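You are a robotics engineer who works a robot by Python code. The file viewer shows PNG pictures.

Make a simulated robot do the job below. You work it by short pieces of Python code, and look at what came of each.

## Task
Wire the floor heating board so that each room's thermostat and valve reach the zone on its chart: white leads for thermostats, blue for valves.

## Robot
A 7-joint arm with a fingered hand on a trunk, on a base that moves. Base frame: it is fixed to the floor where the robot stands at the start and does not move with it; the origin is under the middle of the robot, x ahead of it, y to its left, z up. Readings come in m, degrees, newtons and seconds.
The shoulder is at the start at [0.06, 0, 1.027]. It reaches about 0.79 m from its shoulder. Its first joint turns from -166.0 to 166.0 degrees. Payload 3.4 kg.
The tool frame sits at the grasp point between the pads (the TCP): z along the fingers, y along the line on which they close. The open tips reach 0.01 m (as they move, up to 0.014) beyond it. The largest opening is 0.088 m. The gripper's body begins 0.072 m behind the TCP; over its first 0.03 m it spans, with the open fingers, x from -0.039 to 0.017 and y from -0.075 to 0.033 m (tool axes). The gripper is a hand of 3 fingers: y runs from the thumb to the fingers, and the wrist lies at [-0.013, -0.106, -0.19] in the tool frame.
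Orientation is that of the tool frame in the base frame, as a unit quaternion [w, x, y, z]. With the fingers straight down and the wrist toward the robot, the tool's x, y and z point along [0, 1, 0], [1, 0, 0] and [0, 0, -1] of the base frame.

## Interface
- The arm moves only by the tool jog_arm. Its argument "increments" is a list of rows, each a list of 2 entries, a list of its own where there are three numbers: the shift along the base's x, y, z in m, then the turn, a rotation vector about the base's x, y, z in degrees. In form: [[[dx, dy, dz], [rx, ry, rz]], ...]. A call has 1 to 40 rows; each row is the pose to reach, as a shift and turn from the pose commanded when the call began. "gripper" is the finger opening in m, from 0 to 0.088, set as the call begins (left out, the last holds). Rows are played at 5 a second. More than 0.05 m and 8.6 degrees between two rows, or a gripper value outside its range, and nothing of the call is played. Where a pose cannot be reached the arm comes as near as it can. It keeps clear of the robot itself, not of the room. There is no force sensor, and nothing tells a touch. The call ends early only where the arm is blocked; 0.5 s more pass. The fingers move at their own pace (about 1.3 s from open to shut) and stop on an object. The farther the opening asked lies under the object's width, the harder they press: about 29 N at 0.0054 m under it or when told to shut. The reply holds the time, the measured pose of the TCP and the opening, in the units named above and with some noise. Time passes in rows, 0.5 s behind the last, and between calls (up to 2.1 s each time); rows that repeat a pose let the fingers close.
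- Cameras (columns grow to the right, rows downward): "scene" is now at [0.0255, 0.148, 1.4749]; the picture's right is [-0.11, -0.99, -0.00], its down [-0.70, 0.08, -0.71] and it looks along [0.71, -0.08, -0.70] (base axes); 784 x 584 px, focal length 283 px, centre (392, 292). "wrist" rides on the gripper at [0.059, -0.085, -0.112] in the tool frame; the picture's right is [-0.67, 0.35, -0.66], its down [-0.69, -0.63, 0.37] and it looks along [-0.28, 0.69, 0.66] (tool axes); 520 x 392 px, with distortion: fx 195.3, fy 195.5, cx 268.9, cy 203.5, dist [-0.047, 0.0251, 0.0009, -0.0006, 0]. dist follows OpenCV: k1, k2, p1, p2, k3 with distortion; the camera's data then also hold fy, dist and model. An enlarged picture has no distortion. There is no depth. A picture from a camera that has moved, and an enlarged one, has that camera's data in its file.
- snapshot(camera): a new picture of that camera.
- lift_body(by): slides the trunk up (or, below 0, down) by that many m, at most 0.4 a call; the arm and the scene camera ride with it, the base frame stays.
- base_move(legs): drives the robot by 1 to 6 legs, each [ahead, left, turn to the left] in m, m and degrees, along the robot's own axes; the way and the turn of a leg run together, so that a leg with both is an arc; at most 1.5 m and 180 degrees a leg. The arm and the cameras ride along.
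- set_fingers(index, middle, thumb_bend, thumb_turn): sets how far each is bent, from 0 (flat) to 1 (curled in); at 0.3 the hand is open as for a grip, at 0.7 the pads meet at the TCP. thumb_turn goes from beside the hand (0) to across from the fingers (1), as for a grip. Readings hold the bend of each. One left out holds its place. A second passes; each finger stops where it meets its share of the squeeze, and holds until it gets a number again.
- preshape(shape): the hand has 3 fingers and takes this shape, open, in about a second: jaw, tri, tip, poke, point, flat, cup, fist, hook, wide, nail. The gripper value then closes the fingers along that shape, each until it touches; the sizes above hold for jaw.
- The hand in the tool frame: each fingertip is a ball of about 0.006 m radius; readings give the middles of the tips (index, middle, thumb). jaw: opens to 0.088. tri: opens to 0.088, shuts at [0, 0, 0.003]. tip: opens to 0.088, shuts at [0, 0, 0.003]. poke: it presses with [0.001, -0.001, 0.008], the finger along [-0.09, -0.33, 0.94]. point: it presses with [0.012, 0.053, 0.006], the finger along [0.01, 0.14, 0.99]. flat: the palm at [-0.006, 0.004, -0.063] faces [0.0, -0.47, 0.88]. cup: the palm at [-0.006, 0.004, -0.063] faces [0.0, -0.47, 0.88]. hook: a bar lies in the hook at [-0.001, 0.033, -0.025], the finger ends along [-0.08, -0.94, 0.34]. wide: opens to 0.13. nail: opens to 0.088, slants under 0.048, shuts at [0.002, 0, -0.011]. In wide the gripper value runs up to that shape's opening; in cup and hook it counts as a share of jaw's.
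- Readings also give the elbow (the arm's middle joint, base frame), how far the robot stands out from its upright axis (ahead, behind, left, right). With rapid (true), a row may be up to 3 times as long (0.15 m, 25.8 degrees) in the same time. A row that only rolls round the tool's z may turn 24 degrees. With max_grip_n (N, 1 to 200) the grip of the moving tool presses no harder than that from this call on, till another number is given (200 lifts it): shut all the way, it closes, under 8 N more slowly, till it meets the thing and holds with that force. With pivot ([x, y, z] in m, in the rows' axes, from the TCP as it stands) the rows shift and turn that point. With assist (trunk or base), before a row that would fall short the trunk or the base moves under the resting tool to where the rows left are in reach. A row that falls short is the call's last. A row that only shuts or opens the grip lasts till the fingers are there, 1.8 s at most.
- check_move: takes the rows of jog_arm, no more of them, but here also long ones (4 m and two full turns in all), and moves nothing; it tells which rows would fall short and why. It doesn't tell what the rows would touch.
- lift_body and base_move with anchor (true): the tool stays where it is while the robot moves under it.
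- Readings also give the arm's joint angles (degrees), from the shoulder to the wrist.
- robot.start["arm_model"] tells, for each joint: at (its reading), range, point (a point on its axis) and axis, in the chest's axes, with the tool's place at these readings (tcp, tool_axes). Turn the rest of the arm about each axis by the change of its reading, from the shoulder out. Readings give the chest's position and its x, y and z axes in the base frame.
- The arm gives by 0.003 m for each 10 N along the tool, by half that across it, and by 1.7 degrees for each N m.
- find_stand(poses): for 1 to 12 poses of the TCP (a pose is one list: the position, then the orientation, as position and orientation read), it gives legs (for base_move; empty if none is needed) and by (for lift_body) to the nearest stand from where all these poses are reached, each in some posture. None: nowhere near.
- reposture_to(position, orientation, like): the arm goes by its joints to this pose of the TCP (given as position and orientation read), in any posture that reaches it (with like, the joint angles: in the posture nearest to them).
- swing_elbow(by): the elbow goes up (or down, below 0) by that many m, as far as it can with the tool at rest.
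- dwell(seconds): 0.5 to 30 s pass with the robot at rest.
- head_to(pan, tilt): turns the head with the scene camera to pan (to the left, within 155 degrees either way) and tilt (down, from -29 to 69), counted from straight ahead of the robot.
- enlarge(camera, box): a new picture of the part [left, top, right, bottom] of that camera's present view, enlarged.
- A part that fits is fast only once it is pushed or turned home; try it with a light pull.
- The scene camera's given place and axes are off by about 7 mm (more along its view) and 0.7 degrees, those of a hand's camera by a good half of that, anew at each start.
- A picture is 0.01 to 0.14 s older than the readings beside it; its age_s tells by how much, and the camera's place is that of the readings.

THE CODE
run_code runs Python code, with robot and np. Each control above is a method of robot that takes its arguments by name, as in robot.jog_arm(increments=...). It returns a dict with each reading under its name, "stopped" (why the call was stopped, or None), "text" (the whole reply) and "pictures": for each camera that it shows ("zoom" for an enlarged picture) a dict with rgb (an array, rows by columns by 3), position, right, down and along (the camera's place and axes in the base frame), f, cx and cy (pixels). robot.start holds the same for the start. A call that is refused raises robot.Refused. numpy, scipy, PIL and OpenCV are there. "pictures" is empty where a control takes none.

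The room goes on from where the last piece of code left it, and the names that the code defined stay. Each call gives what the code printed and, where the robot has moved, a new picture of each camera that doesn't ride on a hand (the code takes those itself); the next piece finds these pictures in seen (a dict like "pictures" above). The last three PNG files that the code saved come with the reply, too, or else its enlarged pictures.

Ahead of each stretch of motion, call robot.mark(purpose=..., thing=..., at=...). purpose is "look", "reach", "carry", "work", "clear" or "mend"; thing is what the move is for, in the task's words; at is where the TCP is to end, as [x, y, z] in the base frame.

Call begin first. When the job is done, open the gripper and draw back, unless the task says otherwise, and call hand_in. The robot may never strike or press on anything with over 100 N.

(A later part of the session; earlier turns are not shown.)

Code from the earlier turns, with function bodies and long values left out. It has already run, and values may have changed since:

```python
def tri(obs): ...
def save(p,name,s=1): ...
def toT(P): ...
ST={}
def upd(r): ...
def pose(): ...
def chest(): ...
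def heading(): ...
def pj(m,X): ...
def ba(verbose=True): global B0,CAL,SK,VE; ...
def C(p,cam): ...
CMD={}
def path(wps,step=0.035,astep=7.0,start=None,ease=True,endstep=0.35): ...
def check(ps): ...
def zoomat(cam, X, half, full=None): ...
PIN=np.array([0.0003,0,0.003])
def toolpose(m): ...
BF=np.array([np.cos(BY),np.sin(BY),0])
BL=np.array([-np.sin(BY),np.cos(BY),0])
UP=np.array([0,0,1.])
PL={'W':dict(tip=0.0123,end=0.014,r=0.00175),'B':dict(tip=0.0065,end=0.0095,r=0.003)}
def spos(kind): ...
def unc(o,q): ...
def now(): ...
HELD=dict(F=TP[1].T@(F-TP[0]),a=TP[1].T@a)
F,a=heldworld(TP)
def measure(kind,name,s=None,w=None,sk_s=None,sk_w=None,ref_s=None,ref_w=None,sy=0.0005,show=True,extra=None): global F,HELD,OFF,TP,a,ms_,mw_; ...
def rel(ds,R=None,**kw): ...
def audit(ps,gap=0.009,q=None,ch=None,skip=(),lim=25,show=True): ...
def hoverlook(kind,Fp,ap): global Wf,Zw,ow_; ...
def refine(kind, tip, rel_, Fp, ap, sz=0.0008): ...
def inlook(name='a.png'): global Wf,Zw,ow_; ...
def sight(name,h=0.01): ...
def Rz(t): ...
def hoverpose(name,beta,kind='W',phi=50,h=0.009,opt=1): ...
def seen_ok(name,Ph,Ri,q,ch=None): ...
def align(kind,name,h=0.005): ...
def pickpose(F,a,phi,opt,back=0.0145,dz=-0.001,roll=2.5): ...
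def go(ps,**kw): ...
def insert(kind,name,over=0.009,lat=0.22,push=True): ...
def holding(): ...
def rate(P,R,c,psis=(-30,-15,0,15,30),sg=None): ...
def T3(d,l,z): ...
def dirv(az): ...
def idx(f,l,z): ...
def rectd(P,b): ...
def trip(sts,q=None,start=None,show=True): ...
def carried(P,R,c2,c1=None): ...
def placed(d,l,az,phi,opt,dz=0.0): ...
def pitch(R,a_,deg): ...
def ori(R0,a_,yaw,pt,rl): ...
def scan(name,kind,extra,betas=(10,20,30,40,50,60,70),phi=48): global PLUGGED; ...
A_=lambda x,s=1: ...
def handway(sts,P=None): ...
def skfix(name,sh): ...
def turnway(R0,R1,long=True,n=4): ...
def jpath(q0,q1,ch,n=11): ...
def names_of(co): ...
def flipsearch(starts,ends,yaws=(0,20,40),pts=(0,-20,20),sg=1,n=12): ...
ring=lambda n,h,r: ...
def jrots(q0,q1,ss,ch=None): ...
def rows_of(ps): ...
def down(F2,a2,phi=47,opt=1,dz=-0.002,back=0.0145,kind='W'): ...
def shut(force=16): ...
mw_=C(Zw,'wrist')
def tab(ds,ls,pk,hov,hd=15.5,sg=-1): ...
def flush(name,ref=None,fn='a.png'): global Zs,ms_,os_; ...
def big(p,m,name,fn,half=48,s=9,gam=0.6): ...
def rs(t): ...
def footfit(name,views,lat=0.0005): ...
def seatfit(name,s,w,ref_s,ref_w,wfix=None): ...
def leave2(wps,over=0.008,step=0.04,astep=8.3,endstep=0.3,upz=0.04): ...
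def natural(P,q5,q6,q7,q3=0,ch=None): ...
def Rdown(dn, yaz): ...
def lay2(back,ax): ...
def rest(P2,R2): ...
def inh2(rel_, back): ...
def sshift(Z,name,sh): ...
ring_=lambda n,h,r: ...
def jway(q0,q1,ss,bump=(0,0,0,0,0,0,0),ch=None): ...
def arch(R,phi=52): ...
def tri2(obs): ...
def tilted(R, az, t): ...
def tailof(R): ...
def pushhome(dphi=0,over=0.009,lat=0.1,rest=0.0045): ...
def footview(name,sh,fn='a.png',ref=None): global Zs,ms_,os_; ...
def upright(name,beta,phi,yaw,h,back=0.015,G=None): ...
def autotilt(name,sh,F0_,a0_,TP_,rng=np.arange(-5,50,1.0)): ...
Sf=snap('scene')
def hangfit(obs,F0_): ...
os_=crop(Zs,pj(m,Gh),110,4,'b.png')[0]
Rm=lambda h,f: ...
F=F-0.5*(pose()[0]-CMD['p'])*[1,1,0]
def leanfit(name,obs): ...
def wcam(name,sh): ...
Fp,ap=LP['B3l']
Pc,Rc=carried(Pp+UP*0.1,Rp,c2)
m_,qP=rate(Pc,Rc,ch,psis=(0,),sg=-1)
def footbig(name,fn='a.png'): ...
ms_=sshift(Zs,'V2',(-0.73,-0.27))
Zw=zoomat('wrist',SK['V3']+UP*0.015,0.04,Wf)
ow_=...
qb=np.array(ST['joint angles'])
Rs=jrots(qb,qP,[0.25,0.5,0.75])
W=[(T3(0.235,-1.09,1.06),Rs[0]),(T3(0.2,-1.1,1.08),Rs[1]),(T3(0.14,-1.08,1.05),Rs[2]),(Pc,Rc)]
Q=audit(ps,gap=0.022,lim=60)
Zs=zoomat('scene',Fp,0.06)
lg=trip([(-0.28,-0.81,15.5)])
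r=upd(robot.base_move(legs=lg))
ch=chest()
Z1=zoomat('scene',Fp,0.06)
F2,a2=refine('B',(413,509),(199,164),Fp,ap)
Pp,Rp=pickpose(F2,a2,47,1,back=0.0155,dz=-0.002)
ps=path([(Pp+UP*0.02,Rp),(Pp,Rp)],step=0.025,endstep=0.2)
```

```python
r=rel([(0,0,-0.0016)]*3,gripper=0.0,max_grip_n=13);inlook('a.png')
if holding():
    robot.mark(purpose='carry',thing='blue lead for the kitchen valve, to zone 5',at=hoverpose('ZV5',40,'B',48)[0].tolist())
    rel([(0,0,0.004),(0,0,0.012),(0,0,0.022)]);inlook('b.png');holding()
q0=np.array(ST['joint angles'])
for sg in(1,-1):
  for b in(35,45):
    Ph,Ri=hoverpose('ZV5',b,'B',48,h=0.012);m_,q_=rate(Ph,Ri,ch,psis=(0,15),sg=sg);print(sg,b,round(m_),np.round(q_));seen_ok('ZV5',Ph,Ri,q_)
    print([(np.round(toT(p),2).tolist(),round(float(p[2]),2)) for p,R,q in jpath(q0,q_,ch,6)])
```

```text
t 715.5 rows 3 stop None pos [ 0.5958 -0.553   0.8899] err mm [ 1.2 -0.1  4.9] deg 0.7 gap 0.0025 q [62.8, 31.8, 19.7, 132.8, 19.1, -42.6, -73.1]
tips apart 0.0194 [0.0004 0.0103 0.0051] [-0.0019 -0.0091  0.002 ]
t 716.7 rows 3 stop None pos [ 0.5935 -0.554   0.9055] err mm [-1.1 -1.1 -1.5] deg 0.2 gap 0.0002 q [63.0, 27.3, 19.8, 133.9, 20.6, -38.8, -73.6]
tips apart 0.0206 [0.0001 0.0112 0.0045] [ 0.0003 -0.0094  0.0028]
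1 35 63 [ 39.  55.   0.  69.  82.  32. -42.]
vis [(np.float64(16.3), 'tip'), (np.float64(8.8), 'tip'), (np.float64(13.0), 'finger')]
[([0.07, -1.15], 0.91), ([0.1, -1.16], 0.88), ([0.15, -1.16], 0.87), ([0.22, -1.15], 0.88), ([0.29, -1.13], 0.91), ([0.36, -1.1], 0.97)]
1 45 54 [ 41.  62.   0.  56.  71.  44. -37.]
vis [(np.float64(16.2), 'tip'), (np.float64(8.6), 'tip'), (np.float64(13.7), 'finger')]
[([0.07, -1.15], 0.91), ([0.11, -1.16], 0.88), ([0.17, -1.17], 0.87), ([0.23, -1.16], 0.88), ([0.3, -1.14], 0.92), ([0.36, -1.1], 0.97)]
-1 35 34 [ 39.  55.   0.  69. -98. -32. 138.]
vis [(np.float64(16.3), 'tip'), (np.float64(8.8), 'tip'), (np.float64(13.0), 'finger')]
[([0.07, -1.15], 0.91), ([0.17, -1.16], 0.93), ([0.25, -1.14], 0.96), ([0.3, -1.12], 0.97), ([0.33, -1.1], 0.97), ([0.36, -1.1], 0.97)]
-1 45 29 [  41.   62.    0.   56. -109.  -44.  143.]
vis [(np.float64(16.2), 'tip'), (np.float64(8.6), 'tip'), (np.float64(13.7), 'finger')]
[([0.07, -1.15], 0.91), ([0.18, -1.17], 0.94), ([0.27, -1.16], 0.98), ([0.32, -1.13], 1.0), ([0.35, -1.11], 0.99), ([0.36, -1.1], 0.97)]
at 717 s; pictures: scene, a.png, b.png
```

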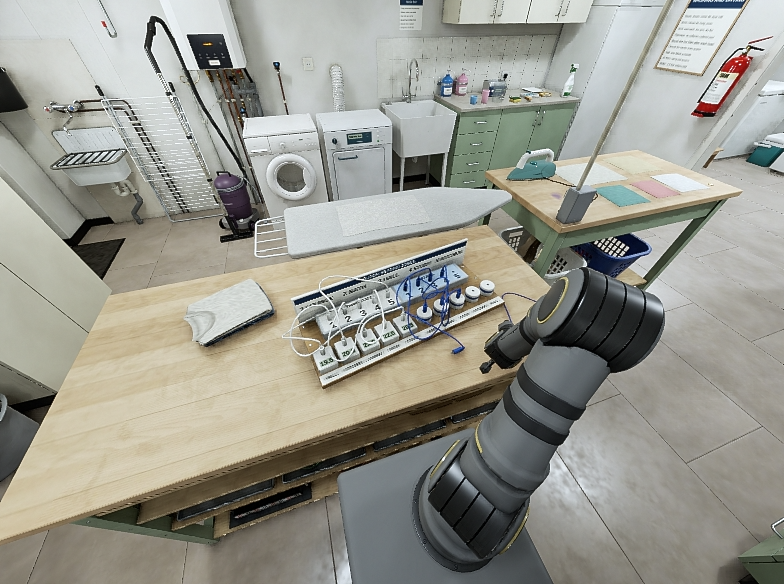

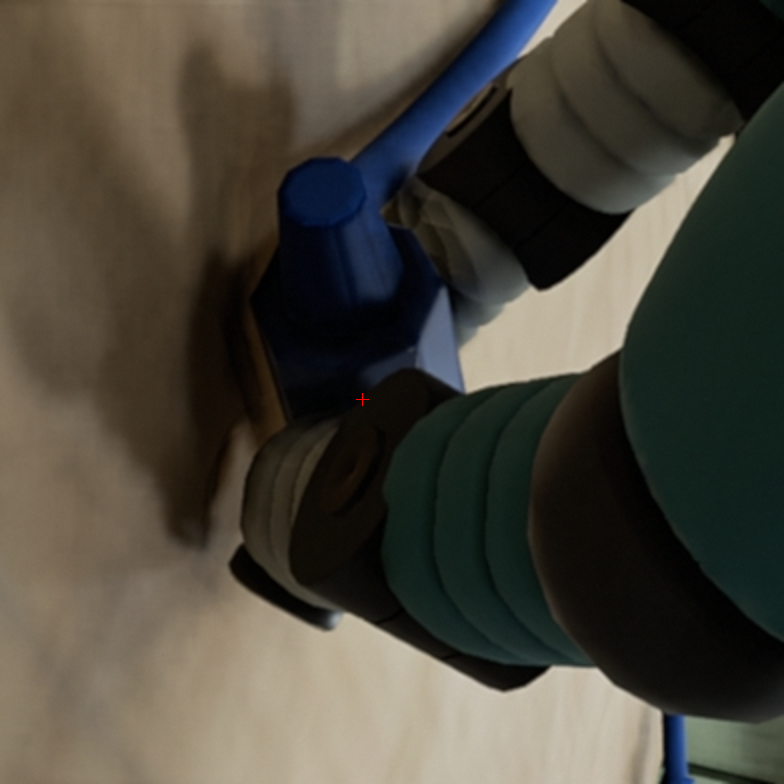

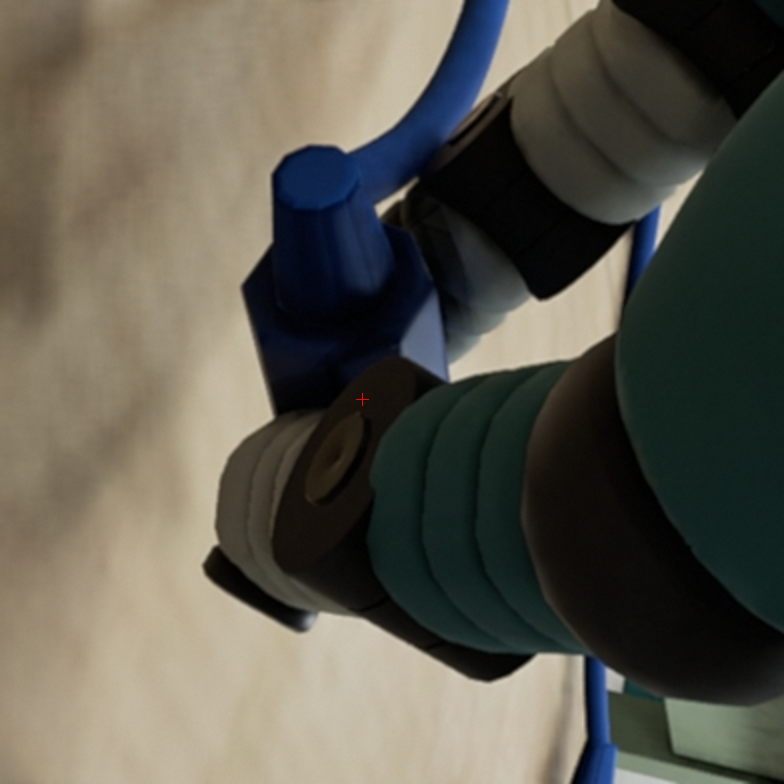

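```python
x=inh2((316,177),(337,285))
Ph,Ri=hoverpose('ZV5',38,'B',51,h=0.012);m_,qI=rate(Ph,Ri,ch,psis=(0,15),sg=-1);Rs=jrots(q0,qI,[0.25,0.6,0.9])
ps=path([(T3(0.13,-1.17,0.99),Rs[0]),(T3(0.25,-1.16,1.035),Rs[1]),(Ph+UP*0.045-0.02*BF-0.012*BL,Rs[2]),(Ph+UP*0.012,Ri),(Ph,Ri)],step=0.03,astep=7)
Q=audit(ps);print(np.round(Q[::3]));seen_ok('ZV5',Ph,Ri,Q[-1])
go(ps);holding();sight('ZV5');print(skfix('ZV5',(0,0)));save(zoomat('scene',T3(0.25,-1.2,0.93),0.28,Sf),'c.png')
```

```text
phi 48.8 yaw 2.0 pinch behind face 0.0150 off -0.0003 y -0.0001 [-0.3 -0.1 -0.1  0.   0.1 -0. ]
rows 19 end q [ 74.  84.  75.  65. -43.  24.  24.] err 0.0000 margin 13 max dq 11 min|q6| 3 {}
[[ 66.  25.  21. 134.  17. -36. -69.]
 [ 81.  22.  32. 131.  -7. -31. -38.]
 [ 92.  28.  42. 122. -28. -28.  -9.]
 [100.  45.  59. 107. -51. -15.  16.]
 [ 98.  73.  77.  92. -64.   6.  23.]
 [ 83.  82.  81.  73. -51.  22.  21.]
 [ 74.  84.  75.  65. -43.  24.  24.]]
vis [(np.float64(16.2), 'tip'), (np.float64(8.7), 'tip'), (np.float64(14.0), 'finger')]
t 721.8 rows 19 stop None pos [ 0.8583 -0.4233  0.9673] err mm [-1.7  0.8 -0. ] deg 0.1 gap 0.0 q [73.8, 79.8, 69.6, 67.0, -33.2, 21.3, 19.0]
tips apart 0.0196 [0.0007 0.0081 0.0056] [-0.0005 -0.0115  0.0029]
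(np.float64(522.5374425046734), np.float64(795.0649093081548))
at 722 s; pictures: scene, a.png, b.png, c.png
```

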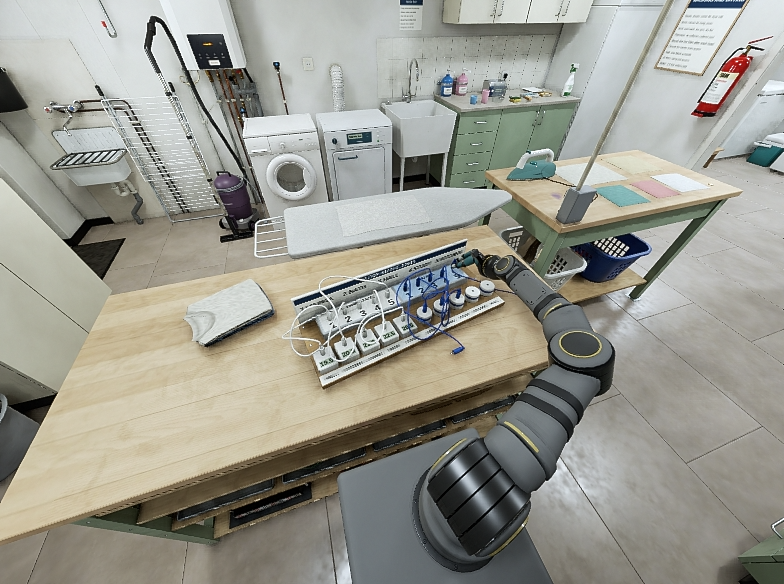

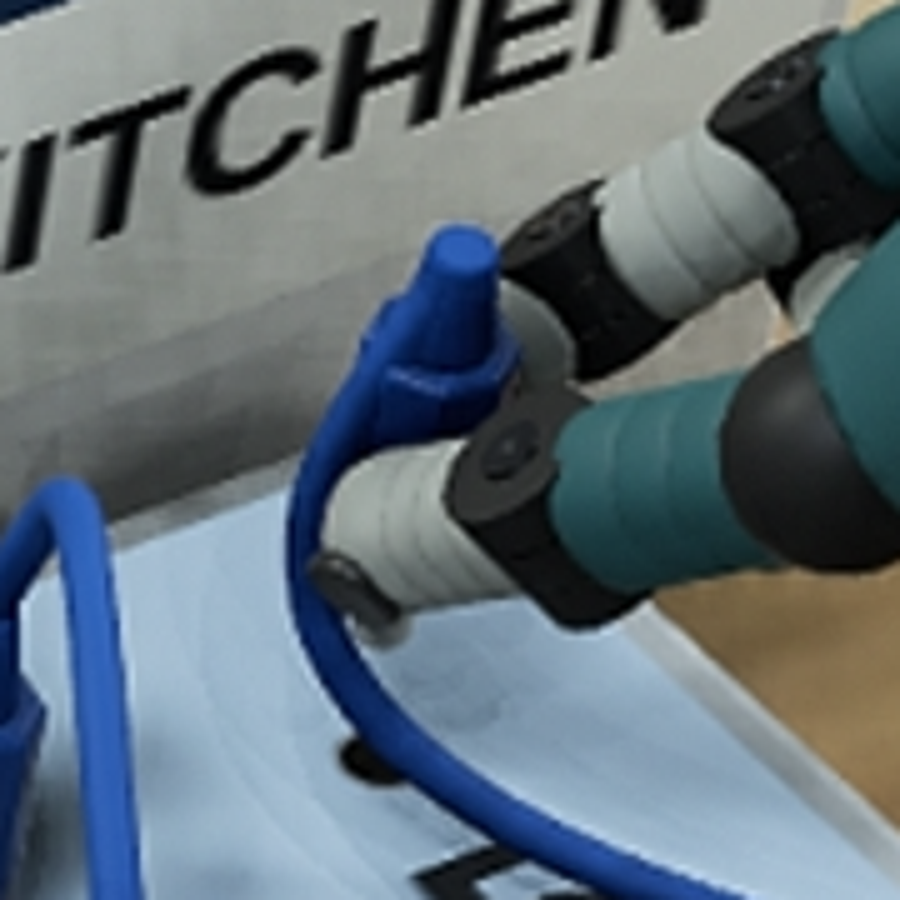

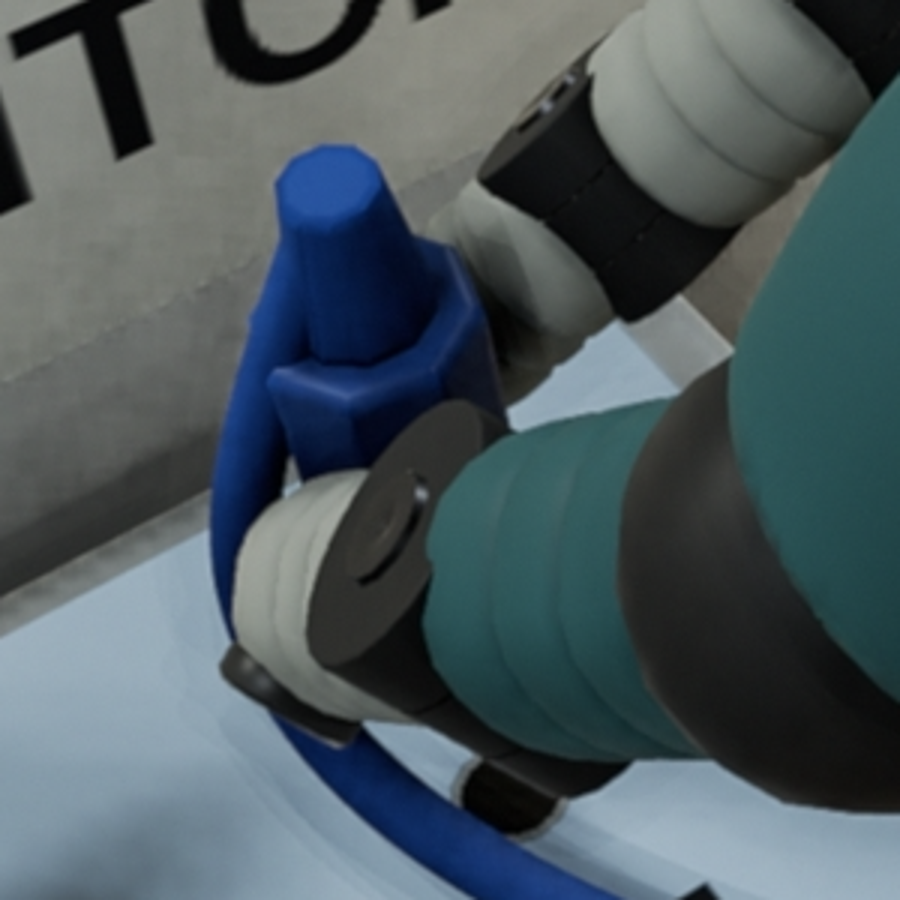

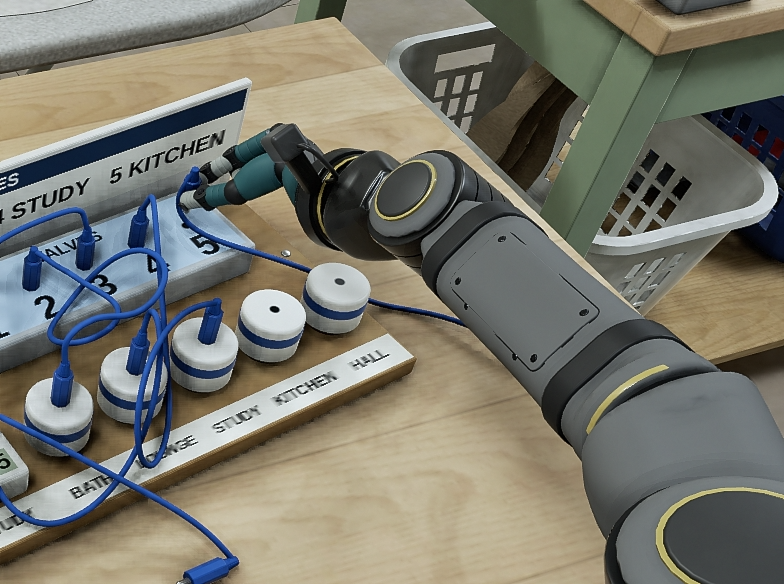

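```python
measure('B','ZV5',s=dict(tip=(380,614),rel=(463,248),back=(440,350)),w=dict(rel=(328,182),back=(370,320)),sk_w=(510,795),sk_s=(380,760),sy=0.0012)
print(HELD,np.degrees(np.arccos(-a[2])))
wp=np.array([(250,400),(232,540),(262,670),(310,745),(380,805),(470,862),(545,900)],float);wp=np.concatenate([np.linspace(p,q,12) for p,q in zip(wp,wp[1:])])
for s_ in((330,440),(305,560),(325,660),(380,745),(480,820)):
    c=[tri([(ms_,*unc(os_,s_)),(mw_,*unc(ow_,w_))]) for w_ in wp];X,e=min(c,key=lambda x:x[1][0]);print(s_,np.round((X-SK['ZV5'])*1000,1),'r %.1f'%(np.hypot(*(X-SK['ZV5'])[:2])*1000),np.round(e[0]*1000,2))
```

```text
scene socket shift mm [-0.9091 -0.082 ]
wrist socket shift mm [-0.8049 -0.0042]
res [ 0.1  1.1  0.2  1.3  0.9 -2.5  0.6  2.2 -1.5 -2.2  1.6  0.2  0.7] sd mm [0.54 0.21 0.45]
axis in tool [-0.7511  0.1119  0.6507] phi 49.4 pinch behind face 0.0150 outward 0.0007
pin end - socket mm [ 3.1678  1.4846 10.3185] axis [ 0.1144 -0.0211 -0.9932]
{'F': array([-0.0105,  0.0024,  0.0144]), 'a': array([-0.7511,  0.1119,  0.6507])} 6.6824241493430145
(330, 440) [-2.5 10.4 36.9] r 10.7 0.08
(305, 560) [-6.4 11.6 27.4] r 13.3 0.09
(325, 660) [-9.   9.2 18.9] r 12.9 0.04
(380, 745) [-10.3   3.7  10.8] r 11.0 0.08
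(480, 820) [-14.8  -3.1   7.9] r 15.1 1.61
at 722 s; pictures: c.png
```

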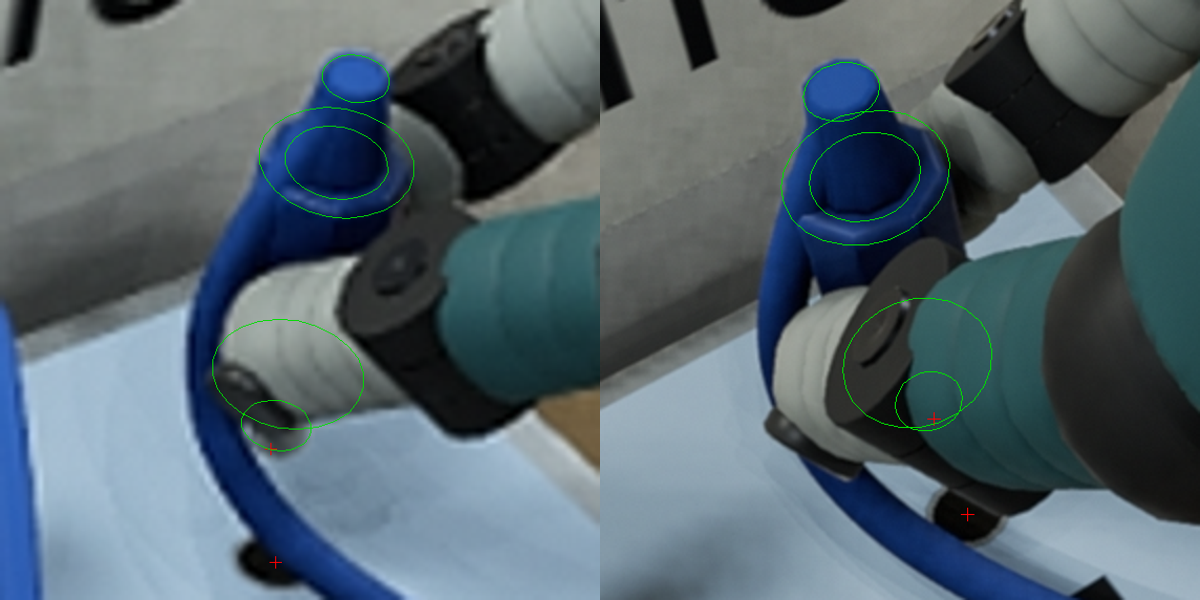

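```python
measure('B','ZV5',s=dict(tip=(379,613),rel=(463,248),back=(441,349)),w=dict(rel=(328,182),back=(368,312)),sk_w=(510,793),sk_s=(380,760),sy=0.001,show=False)
robot.mark(purpose='work',thing='blue kitchen valve lead into zone 5 valve socket',at=(CMD['p']-UP*0.02).tolist())
align('B','ZV5',0.003);print(skfix('ZV5',(-0.8,-0.1)))
```

```text
scene socket shift mm [-0.9091 -0.082 ]
wrist socket shift mm [-0.8049 -0.1326]
res [ 0.1  0.9  0.3  1.1  0.7 -2.4  0.4  1.4 -1.3 -1.   1.9  0.2  0.8] sd mm [0.53 0.21 0.44]
axis in tool [-0.7486  0.1132  0.6532] phi 49.2 pinch behind face 0.0147 outward 0.0008
pin end - socket mm [ 3.154   1.6122 10.5132] axis [ 0.1172 -0.0185 -0.9929]
t 723.0 rows 3 stop None pos [ 0.8585 -0.4256  0.9611] err mm [-1.5  0.6  0.9] deg 0.2 gap 0.0 q [69.6, 78.6, 67.0, 60.1, -31.8, 29.5, 22.3]
(np.float64(504.2310668122206), np.float64(685.7896466346793))
at 723 s; pictures: scene, a.png, b.png
```

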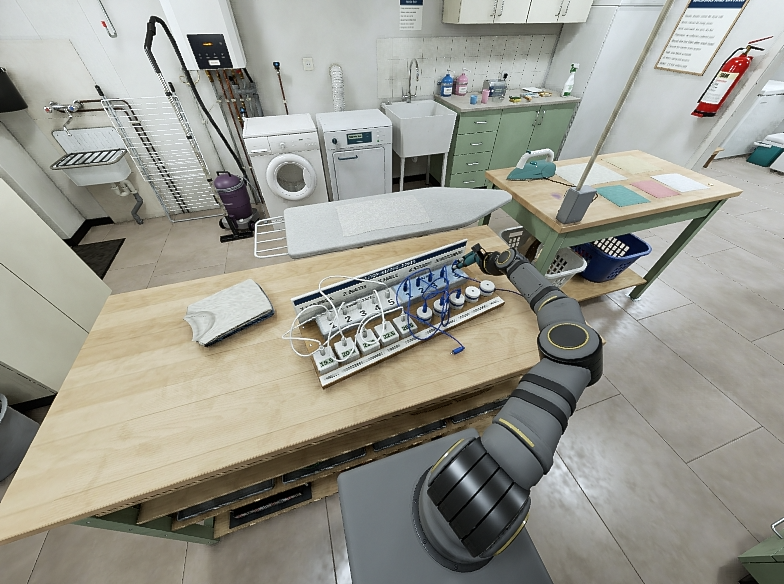

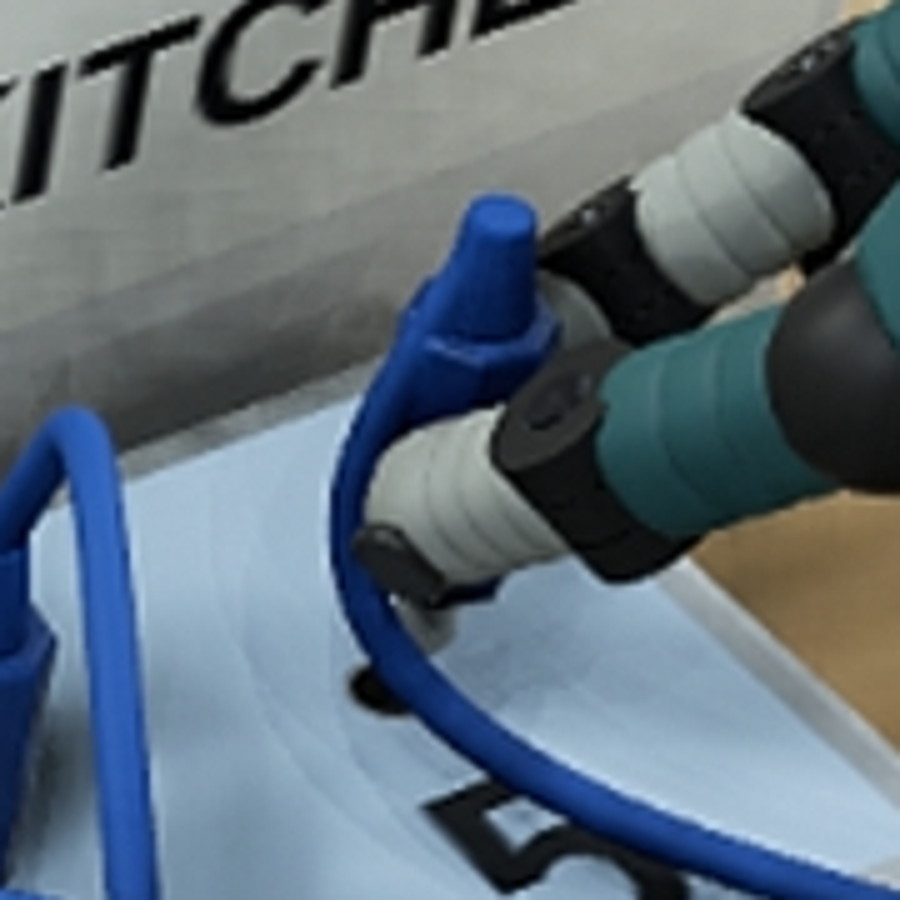

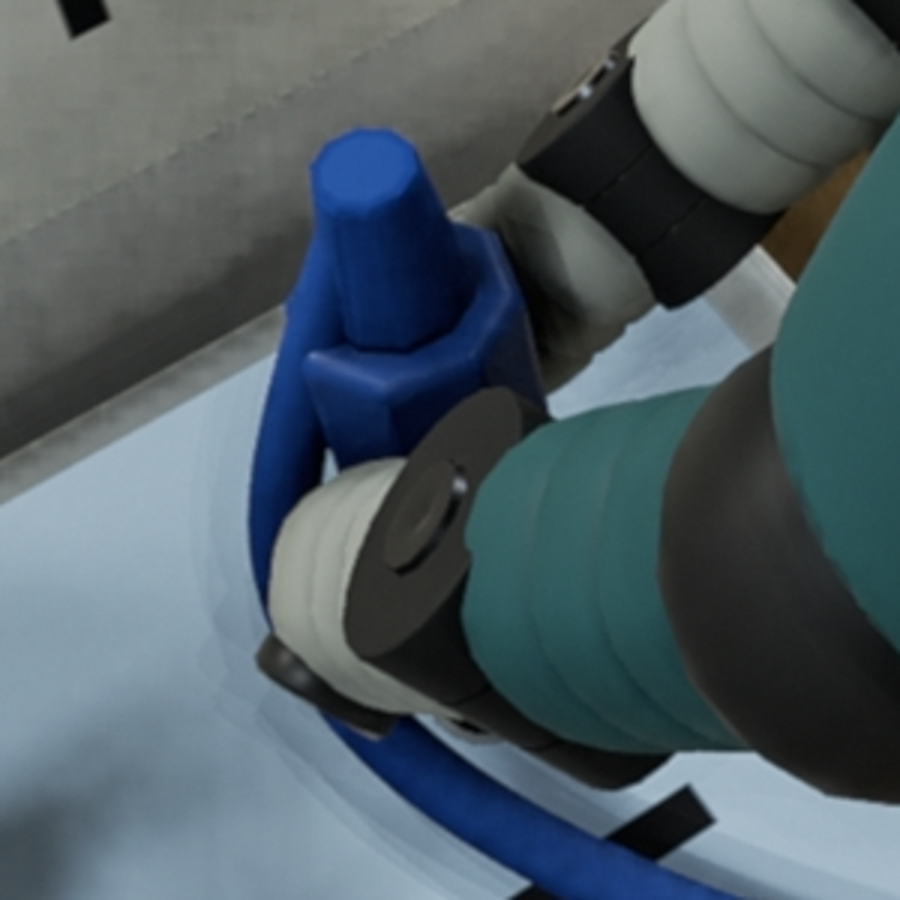

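```python
m=C(Zs,'scene');dep=(SK['ZV5']-m['position'])@m['along'];sk_s=tuple((pj(m,SK['ZV5'])+np.array([-0.91,-0.08])*1e-3*m['f']/dep-np.array(os_[:2]))*os_[2]);print(sk_s)
measure('B','ZV5',s=dict(tip=(421,618),rel=(502,218),back=(480,317)),w=dict(rel=(364,167),back=(404,298)),sk_w=(486,691),sk_s=sk_s,sy=0.001)
print(HELD)
```

```text
(np.float64(390.2332149962501), np.float64(690.0068632381277))
scene socket shift mm [-0.91 -0.08]
wrist socket shift mm [-1.9504  0.2288]
res [ 0.   0.7  0.5  0.   1.  -0.5  0.1  1.2 -1.3 -1.1  2.3  0.3  0.7] sd mm [0.5  0.21 0.42]
axis in tool [-0.752   0.112   0.6496] phi 49.5 pinch behind face 0.0153 outward 0.0011
pin end - socket mm [ 0.4596 -1.5157  4.288 ] axis [-0.0005 -0.0024 -1.    ]
{'F': array([-0.0104,  0.0028,  0.0148]), 'a': array([-0.752 ,  0.112 ,  0.6496])}
at 723 s; pictures: c.png
```

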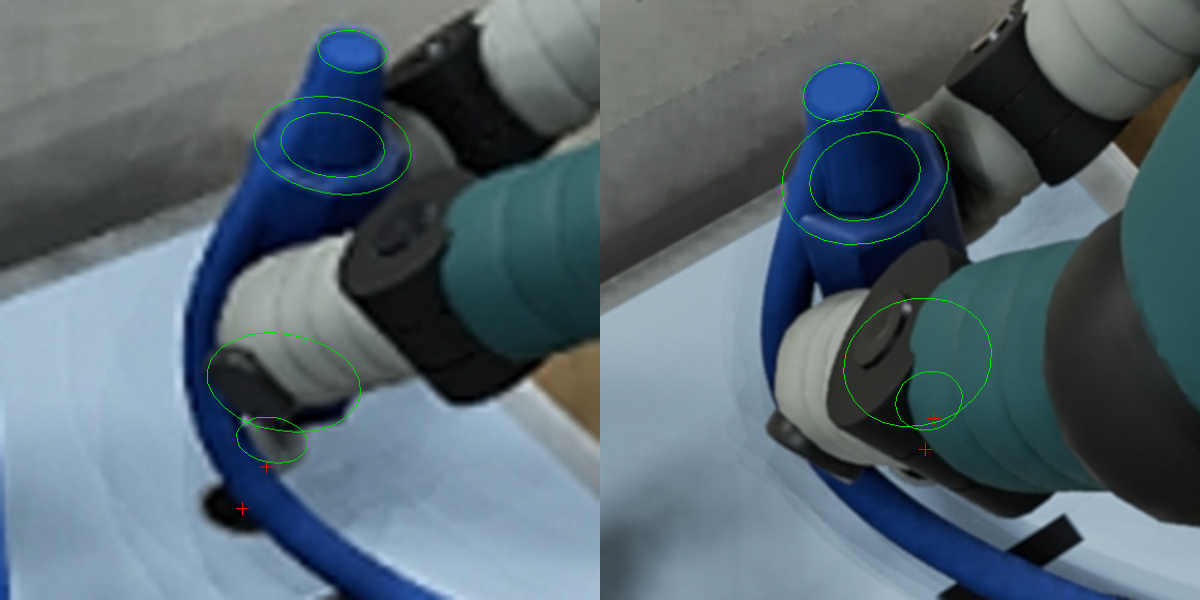

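```python
F=F+np.array([-0.0004,0,0.0004]);ok=insert('B','ZV5',push=False);holding()
footview('ZV5',(-0.91,-0.08),'b.png');inlook('a.png')
```

```text
t 724.6 rows 5 stop None pos [ 0.8595 -0.4242  0.9513] err mm [-0.4  0.5  0.8] deg 0.4 gap 0.0 q [69.3, 79.8, 66.7, 59.8, -31.8, 28.7, 21.5]
entered: moved [ 1.   1.4 -9.8] asked [-0.0596  1.5157 -9.688 ]
tips apart 0.0188 [0.0024 0.0089 0.0049] [-0.0006 -0.0099  0.0024]
at 725 s; pictures: scene, b.png, a.png
```

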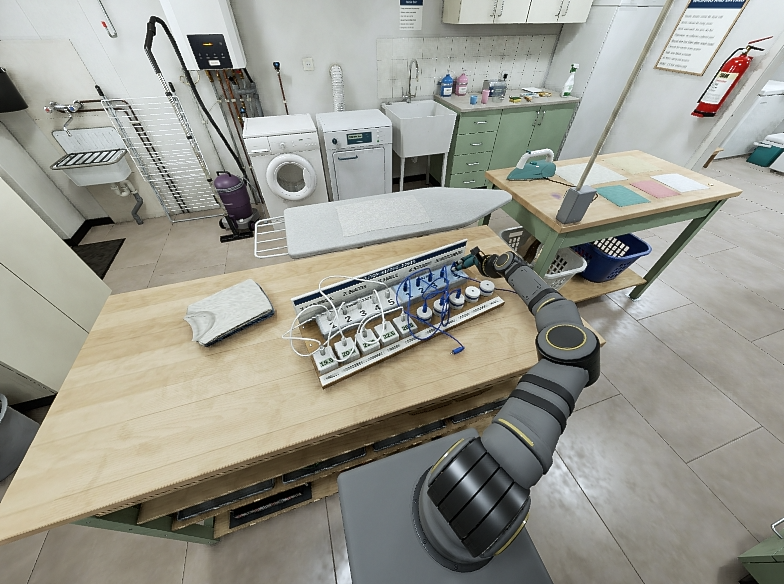

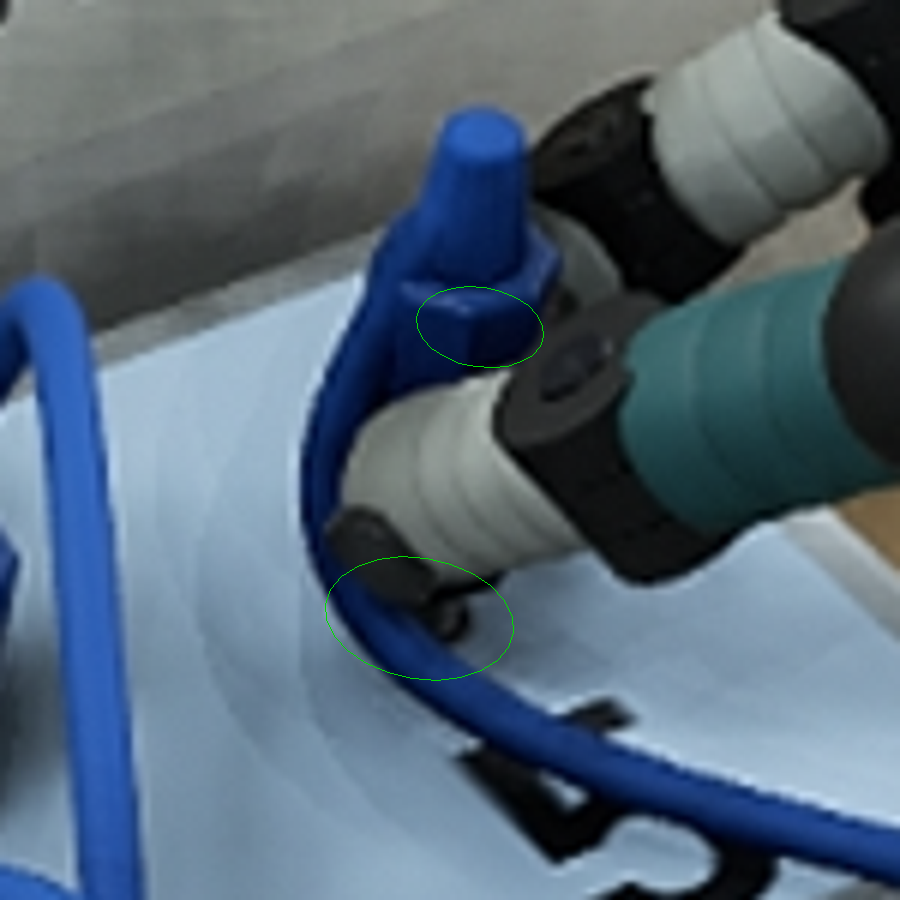

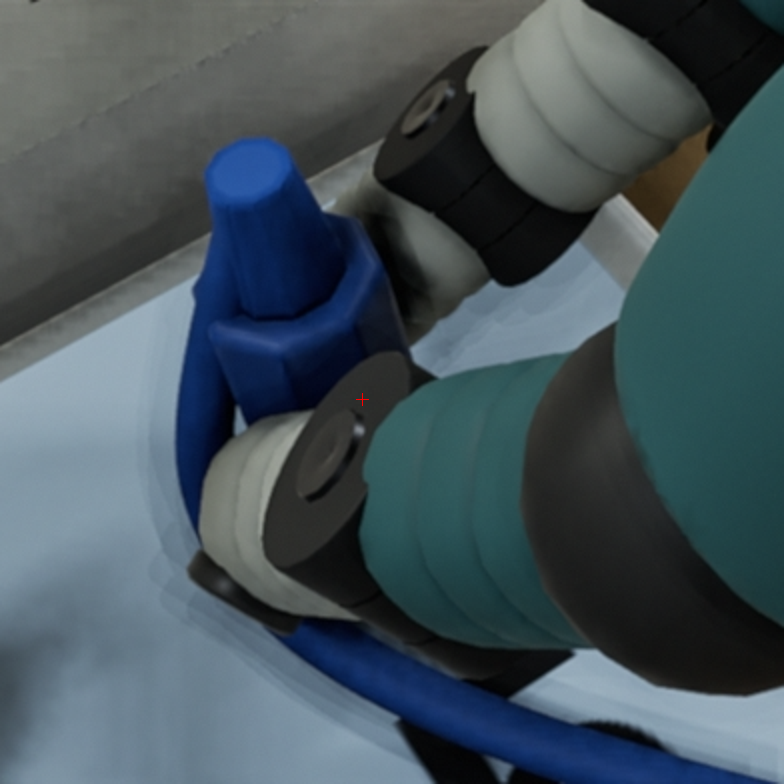

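```python
import inspect
print(now())
```

```text
(array([ 0.858 , -0.4235,  0.9512]), array([[ 0.3618,  0.8941,  0.2642],
       [ 0.5531, -0.4339,  0.7112],
       [ 0.7505, -0.1112, -0.6515]]))
at 725 s; pictures: none, as the robot has not moved
```

```python
footview('ZV5',(-0.91,-0.08),'a.png');inlook('b.png');footbig('ZV5','c.png')
print(CMD['p'],ST['position'],SK['ZV5'])
```

```text
[ 0.858  -0.4235  0.9512] [0.8595, -0.4242, 0.9513] [ 0.8611 -0.4219  0.9292]
at 725 s; pictures: a.png, b.png, c.png
```

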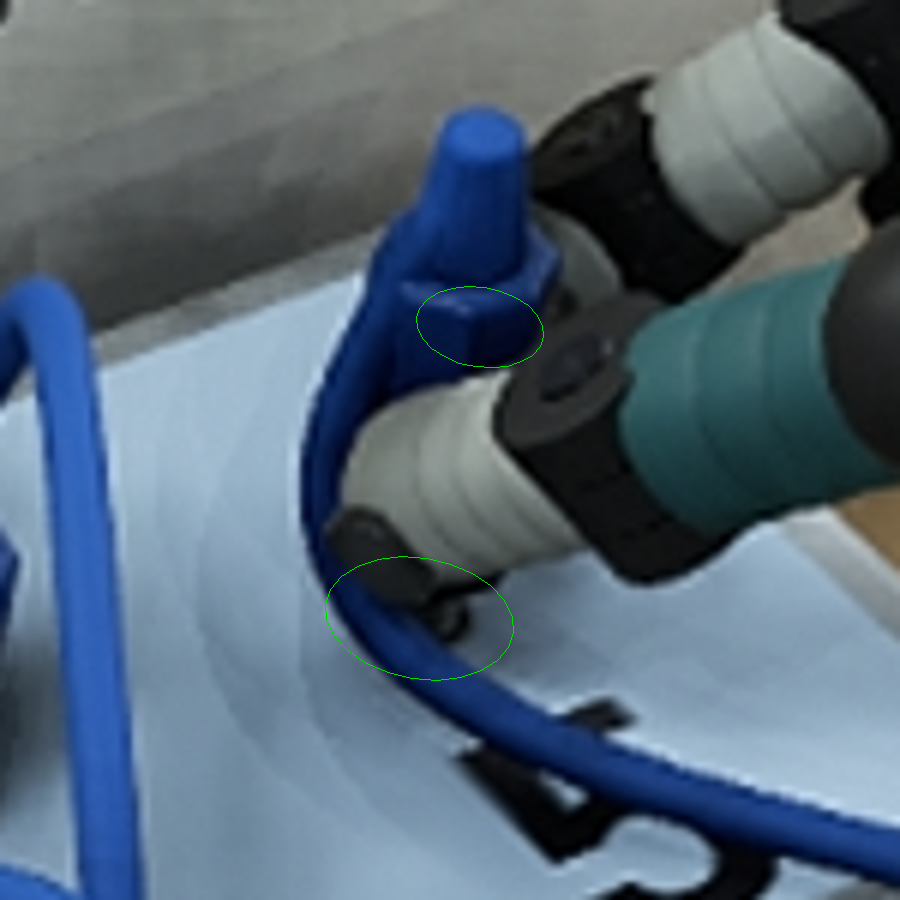

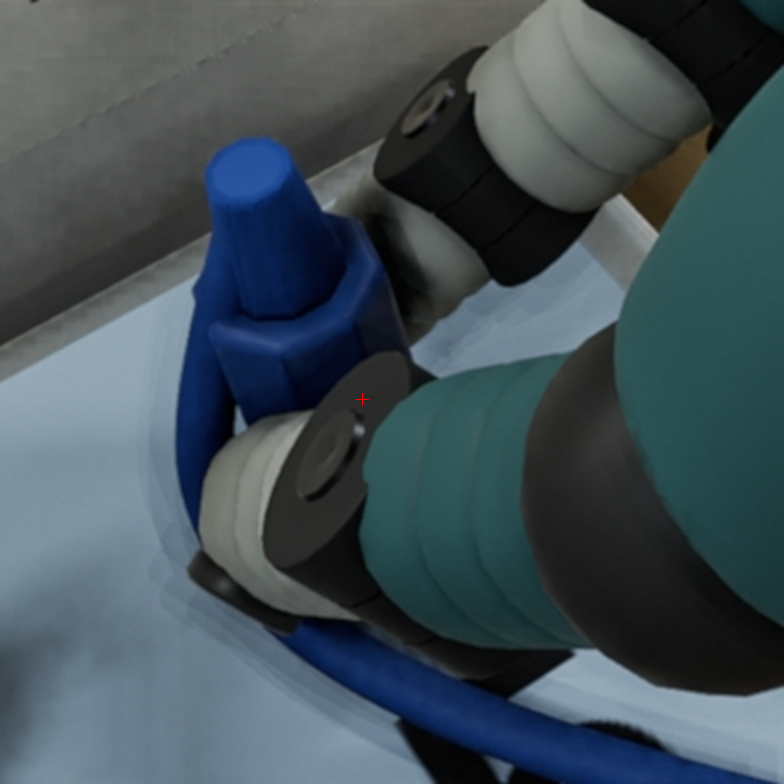

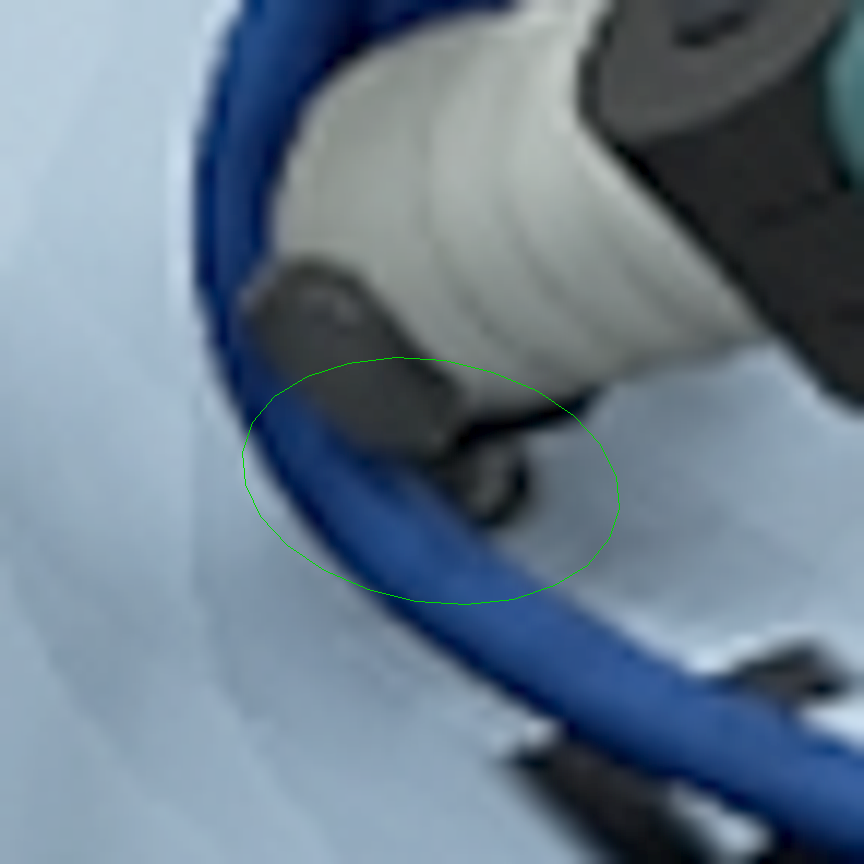

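```python
for sh in [(-0.8,0.1),(-1.9,0.1)]:
    mw=wcam('ZV5',sh)
    x=leanfit('ZV5',[(ms_,os_,'rel',(483,135),.0003),(ms_,os_,'back',(470,255),.0004),(mw,ow_,'rel',(250,170),.0002),(mw,ow_,'back',(292,282),.0003)])
p,R=pose();print('pinch centre - socket mm',(p+R@PIN-SK['ZV5'])*1000, 'cmd',(CMD['p']+CMD['R']@PIN-SK['ZV5'])*1000)
inh2((250,170),(292,282))
print(PL['B'],spos('B'))
```

```text
face height mm 8.04 +- 0.53 top leans deg [-1.6  3.6] res [-0.7 -0.   0.1  1.4 -0.3 -0.3  0.2  0.8 -0.4 -2.7]
face height mm 6.31 +- 0.51 top leans deg [0.3 2.8] res [-0.5 -0.2  0.8  2.3  0.   0.9 -0.2 -0.2 -1.1 -2.8]
pinch centre - socket mm [-0.6817 -0.0437 20.3802] cmd [-2.2288  0.6394 20.3049]
phi 56.4 yaw 2.1 pinch behind face 0.0141 off -0.0006 y -0.0002 [-0.6 -0.3 -0.1  0.   0.2 -0.1]
{'tip': 0.0065, 'end': 0.0095, 'r': 0.003} {'tip': 0.0065, 'face': 0.0, 'back': -0.026, 'rel': -0.036}
at 725 s; pictures: none, as the robot has not moved
```

```python
robot.mark(purpose='work',thing='blue lead plug into zone 5 valve socket',at=[float(v) for v in CMD['p']-UP*0.0065])
rel([(0.0003,-0.0010,-0.0008)])
pushhome(0,over=0.009,lat=0.03,rest=0.0055)
footview('ZV5',(-0.91,-0.08),'a.png');inlook('b.png');footbig('ZV5','c.png')
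p,R=toolpose(Zw);print('pinch centre - socket mm',(p+R@PIN-SK['ZV5'])*1000)
```

```text
t 725.1 rows 1 stop None pos [ 0.8592 -0.4246  0.9512] err mm [ 0.9 -0.1  0.8] deg 0.3 gap 0.0 q [69.3, 79.8, 66.8, 59.8, -31.8, 28.7, 21.4]
t 726.6 rows 7 stop None pos [ 0.8589 -0.4275  0.9441] err mm [ 0.6 -3.2  8.2] deg 0.3 gap 0.0 q [68.9, 81.4, 66.8, 58.4, -31.5, 28.5, 20.1]
pushed: moved [-0.3 -2.9 -7.1]
tips apart 0.0174 [0.0009 0.0077 0.0043] [ 0.0022 -0.0097  0.0026]
pinch centre - socket mm [-0.6969 -2.4076 12.8946]
at 727 s; pictures: scene, a.png, b.png, c.png
```

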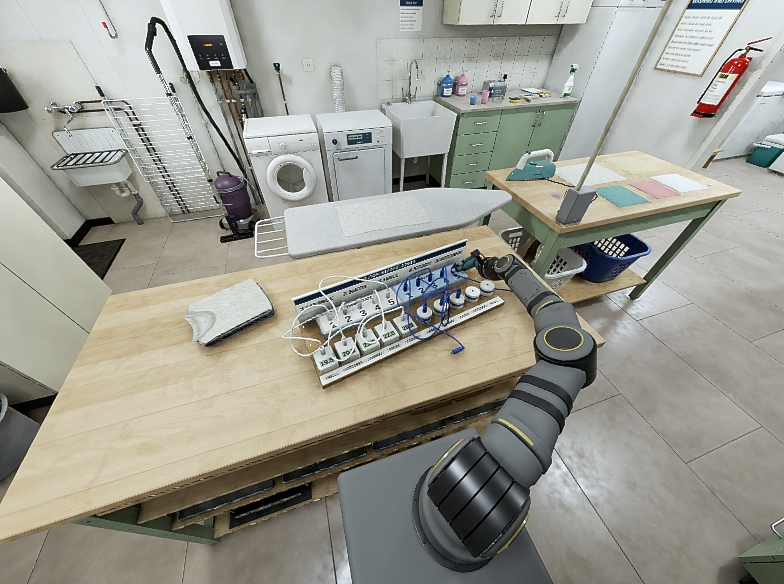

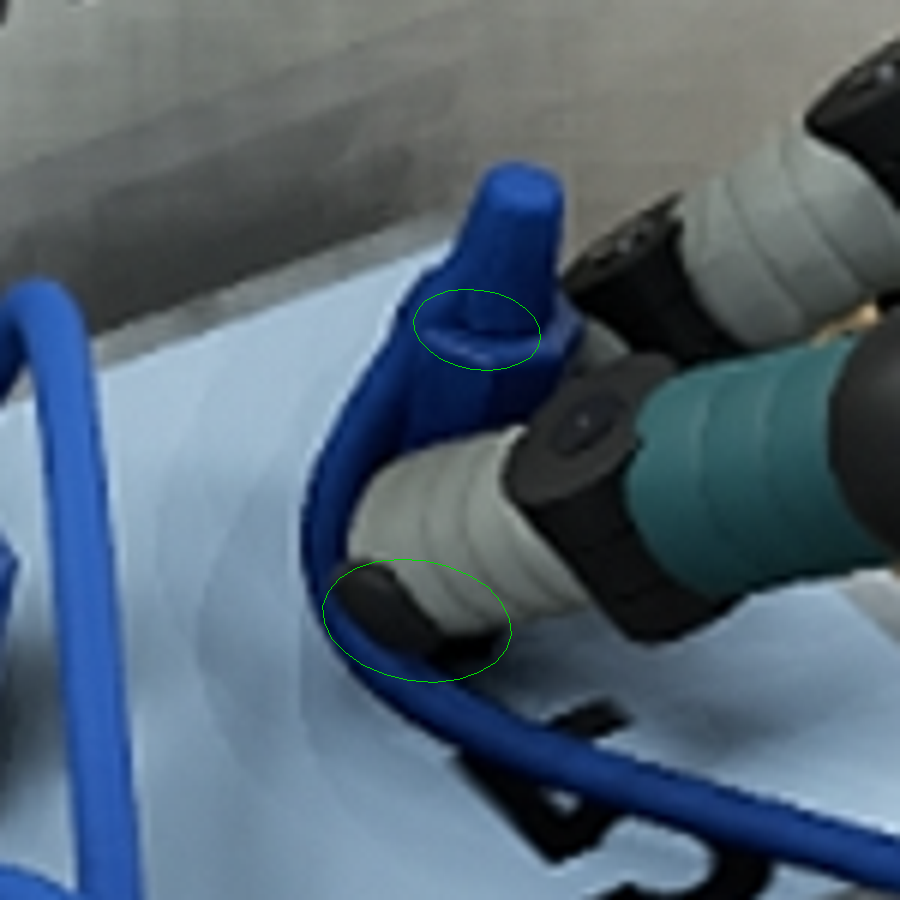

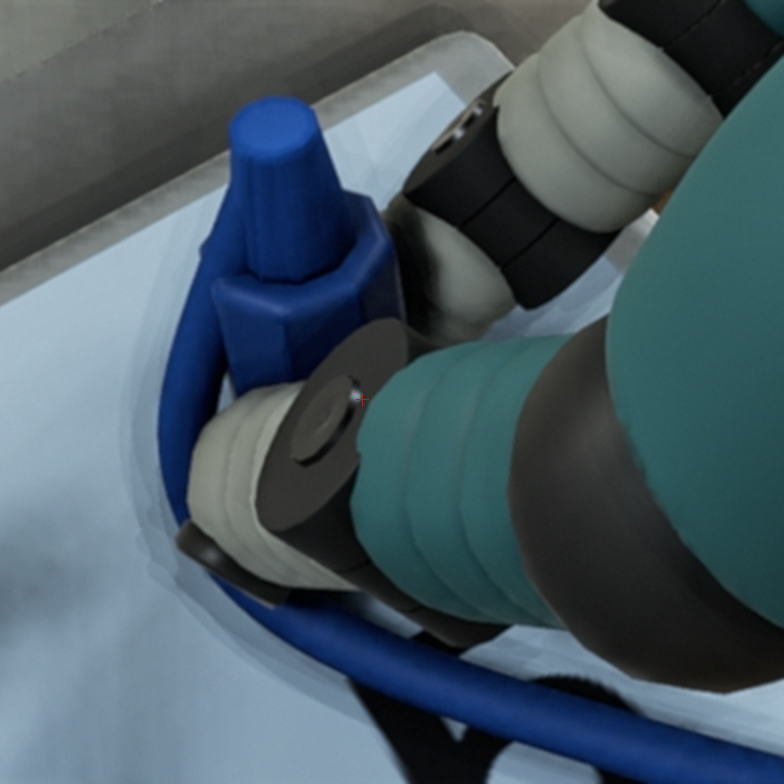

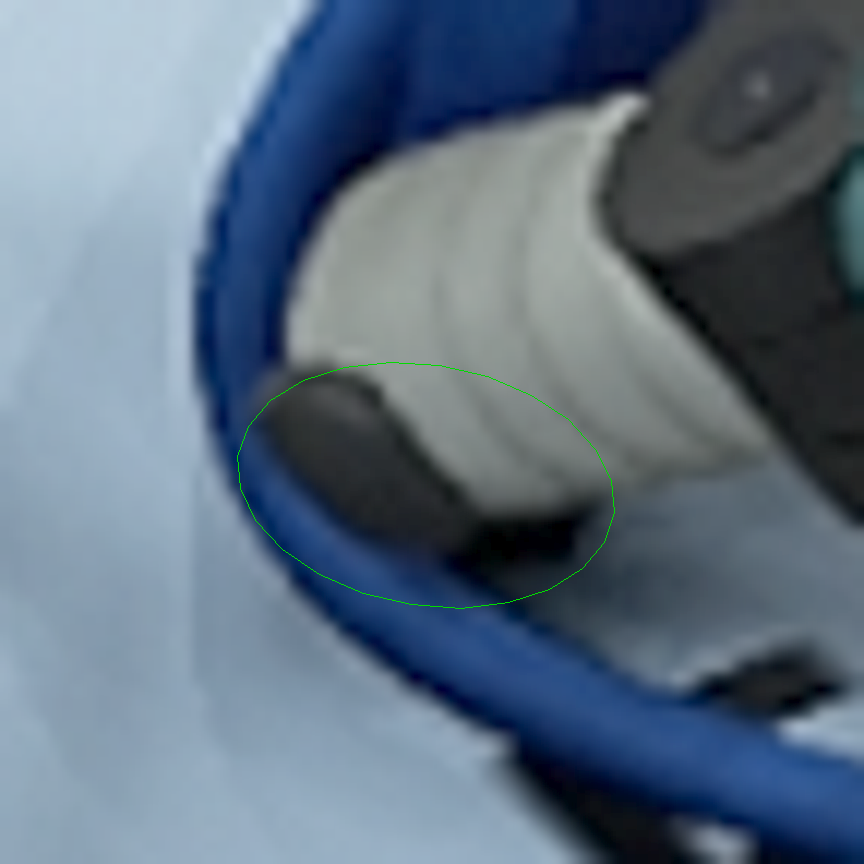

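```python
for sh in [(-0.8,0.1),(-1.9,0.1)]:
    mw=wcam('ZV5',sh)
    x=leanfit('ZV5',[(ms_,os_,'rel',(520,191),.0003),(ms_,os_,'back',(500,308),.0004),(mw,ow_,'rel',(273,127),.0002),(mw,ow_,'back',(300,243),.0003)])
inh2((273,127),(300,243))
print(CMD['p'],CMD['R'],toolpose(Zw)[0])
```

```text
face height mm 0.60 +- 0.49 top leans deg [ 4.7 -2.6] res [-0.1 -0.5  0.1 -1.5 -1.3 -0.4  0.7  1.  -0.4  0.1]
face height mm -0.88 +- 0.46 top leans deg [ 7.4 -3.8] res [ 0.1 -0.7  0.8 -0.7 -1.   0.8  0.5  0.  -1.2  0.2]
phi 50.6 yaw 1.1 pinch behind face 0.0108 off -0.0002 y -0.0000 [-0.2 -0.1 -0.   0.   0.1 -0. ]
[ 0.8583 -0.4243  0.9359] [[ 0.3618  0.8941  0.2642]
 [ 0.5531 -0.4339  0.7112]
 [ 0.7505 -0.1112 -0.6515]] [ 0.8595 -0.4266  0.9438]
at 727 s; pictures: none, as the robot has not moved
```

```python
rel([(-0.0005,0.001,0),(-0.001,0.002,-0.0005),(-0.001,0.002,-0.001)])
footview('ZV5',(-0.91,-0.08),'a.png');inlook('b.png');footbig('ZV5','c.png')
p,R=toolpose(Zw);print('pinch centre - socket mm',(p+R@PIN-SK['ZV5'])*1000);holding()
```

```text
t 727.4 rows 3 stop None pos [ 0.8586 -0.4272  0.9438] err mm [ 1.3 -4.9  8.9] deg 0.5 gap 0.0 q [69.2, 81.2, 66.7, 59.1, -31.5, 28.0, 20.3]
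pinch centre - socket mm [-1.4867 -2.9011 11.5251]
tips apart 0.0182 [0.0013 0.0085 0.0038] [ 0.0022 -0.0097  0.0026]
at 727 s; pictures: scene, a.png, b.png, c.png
```

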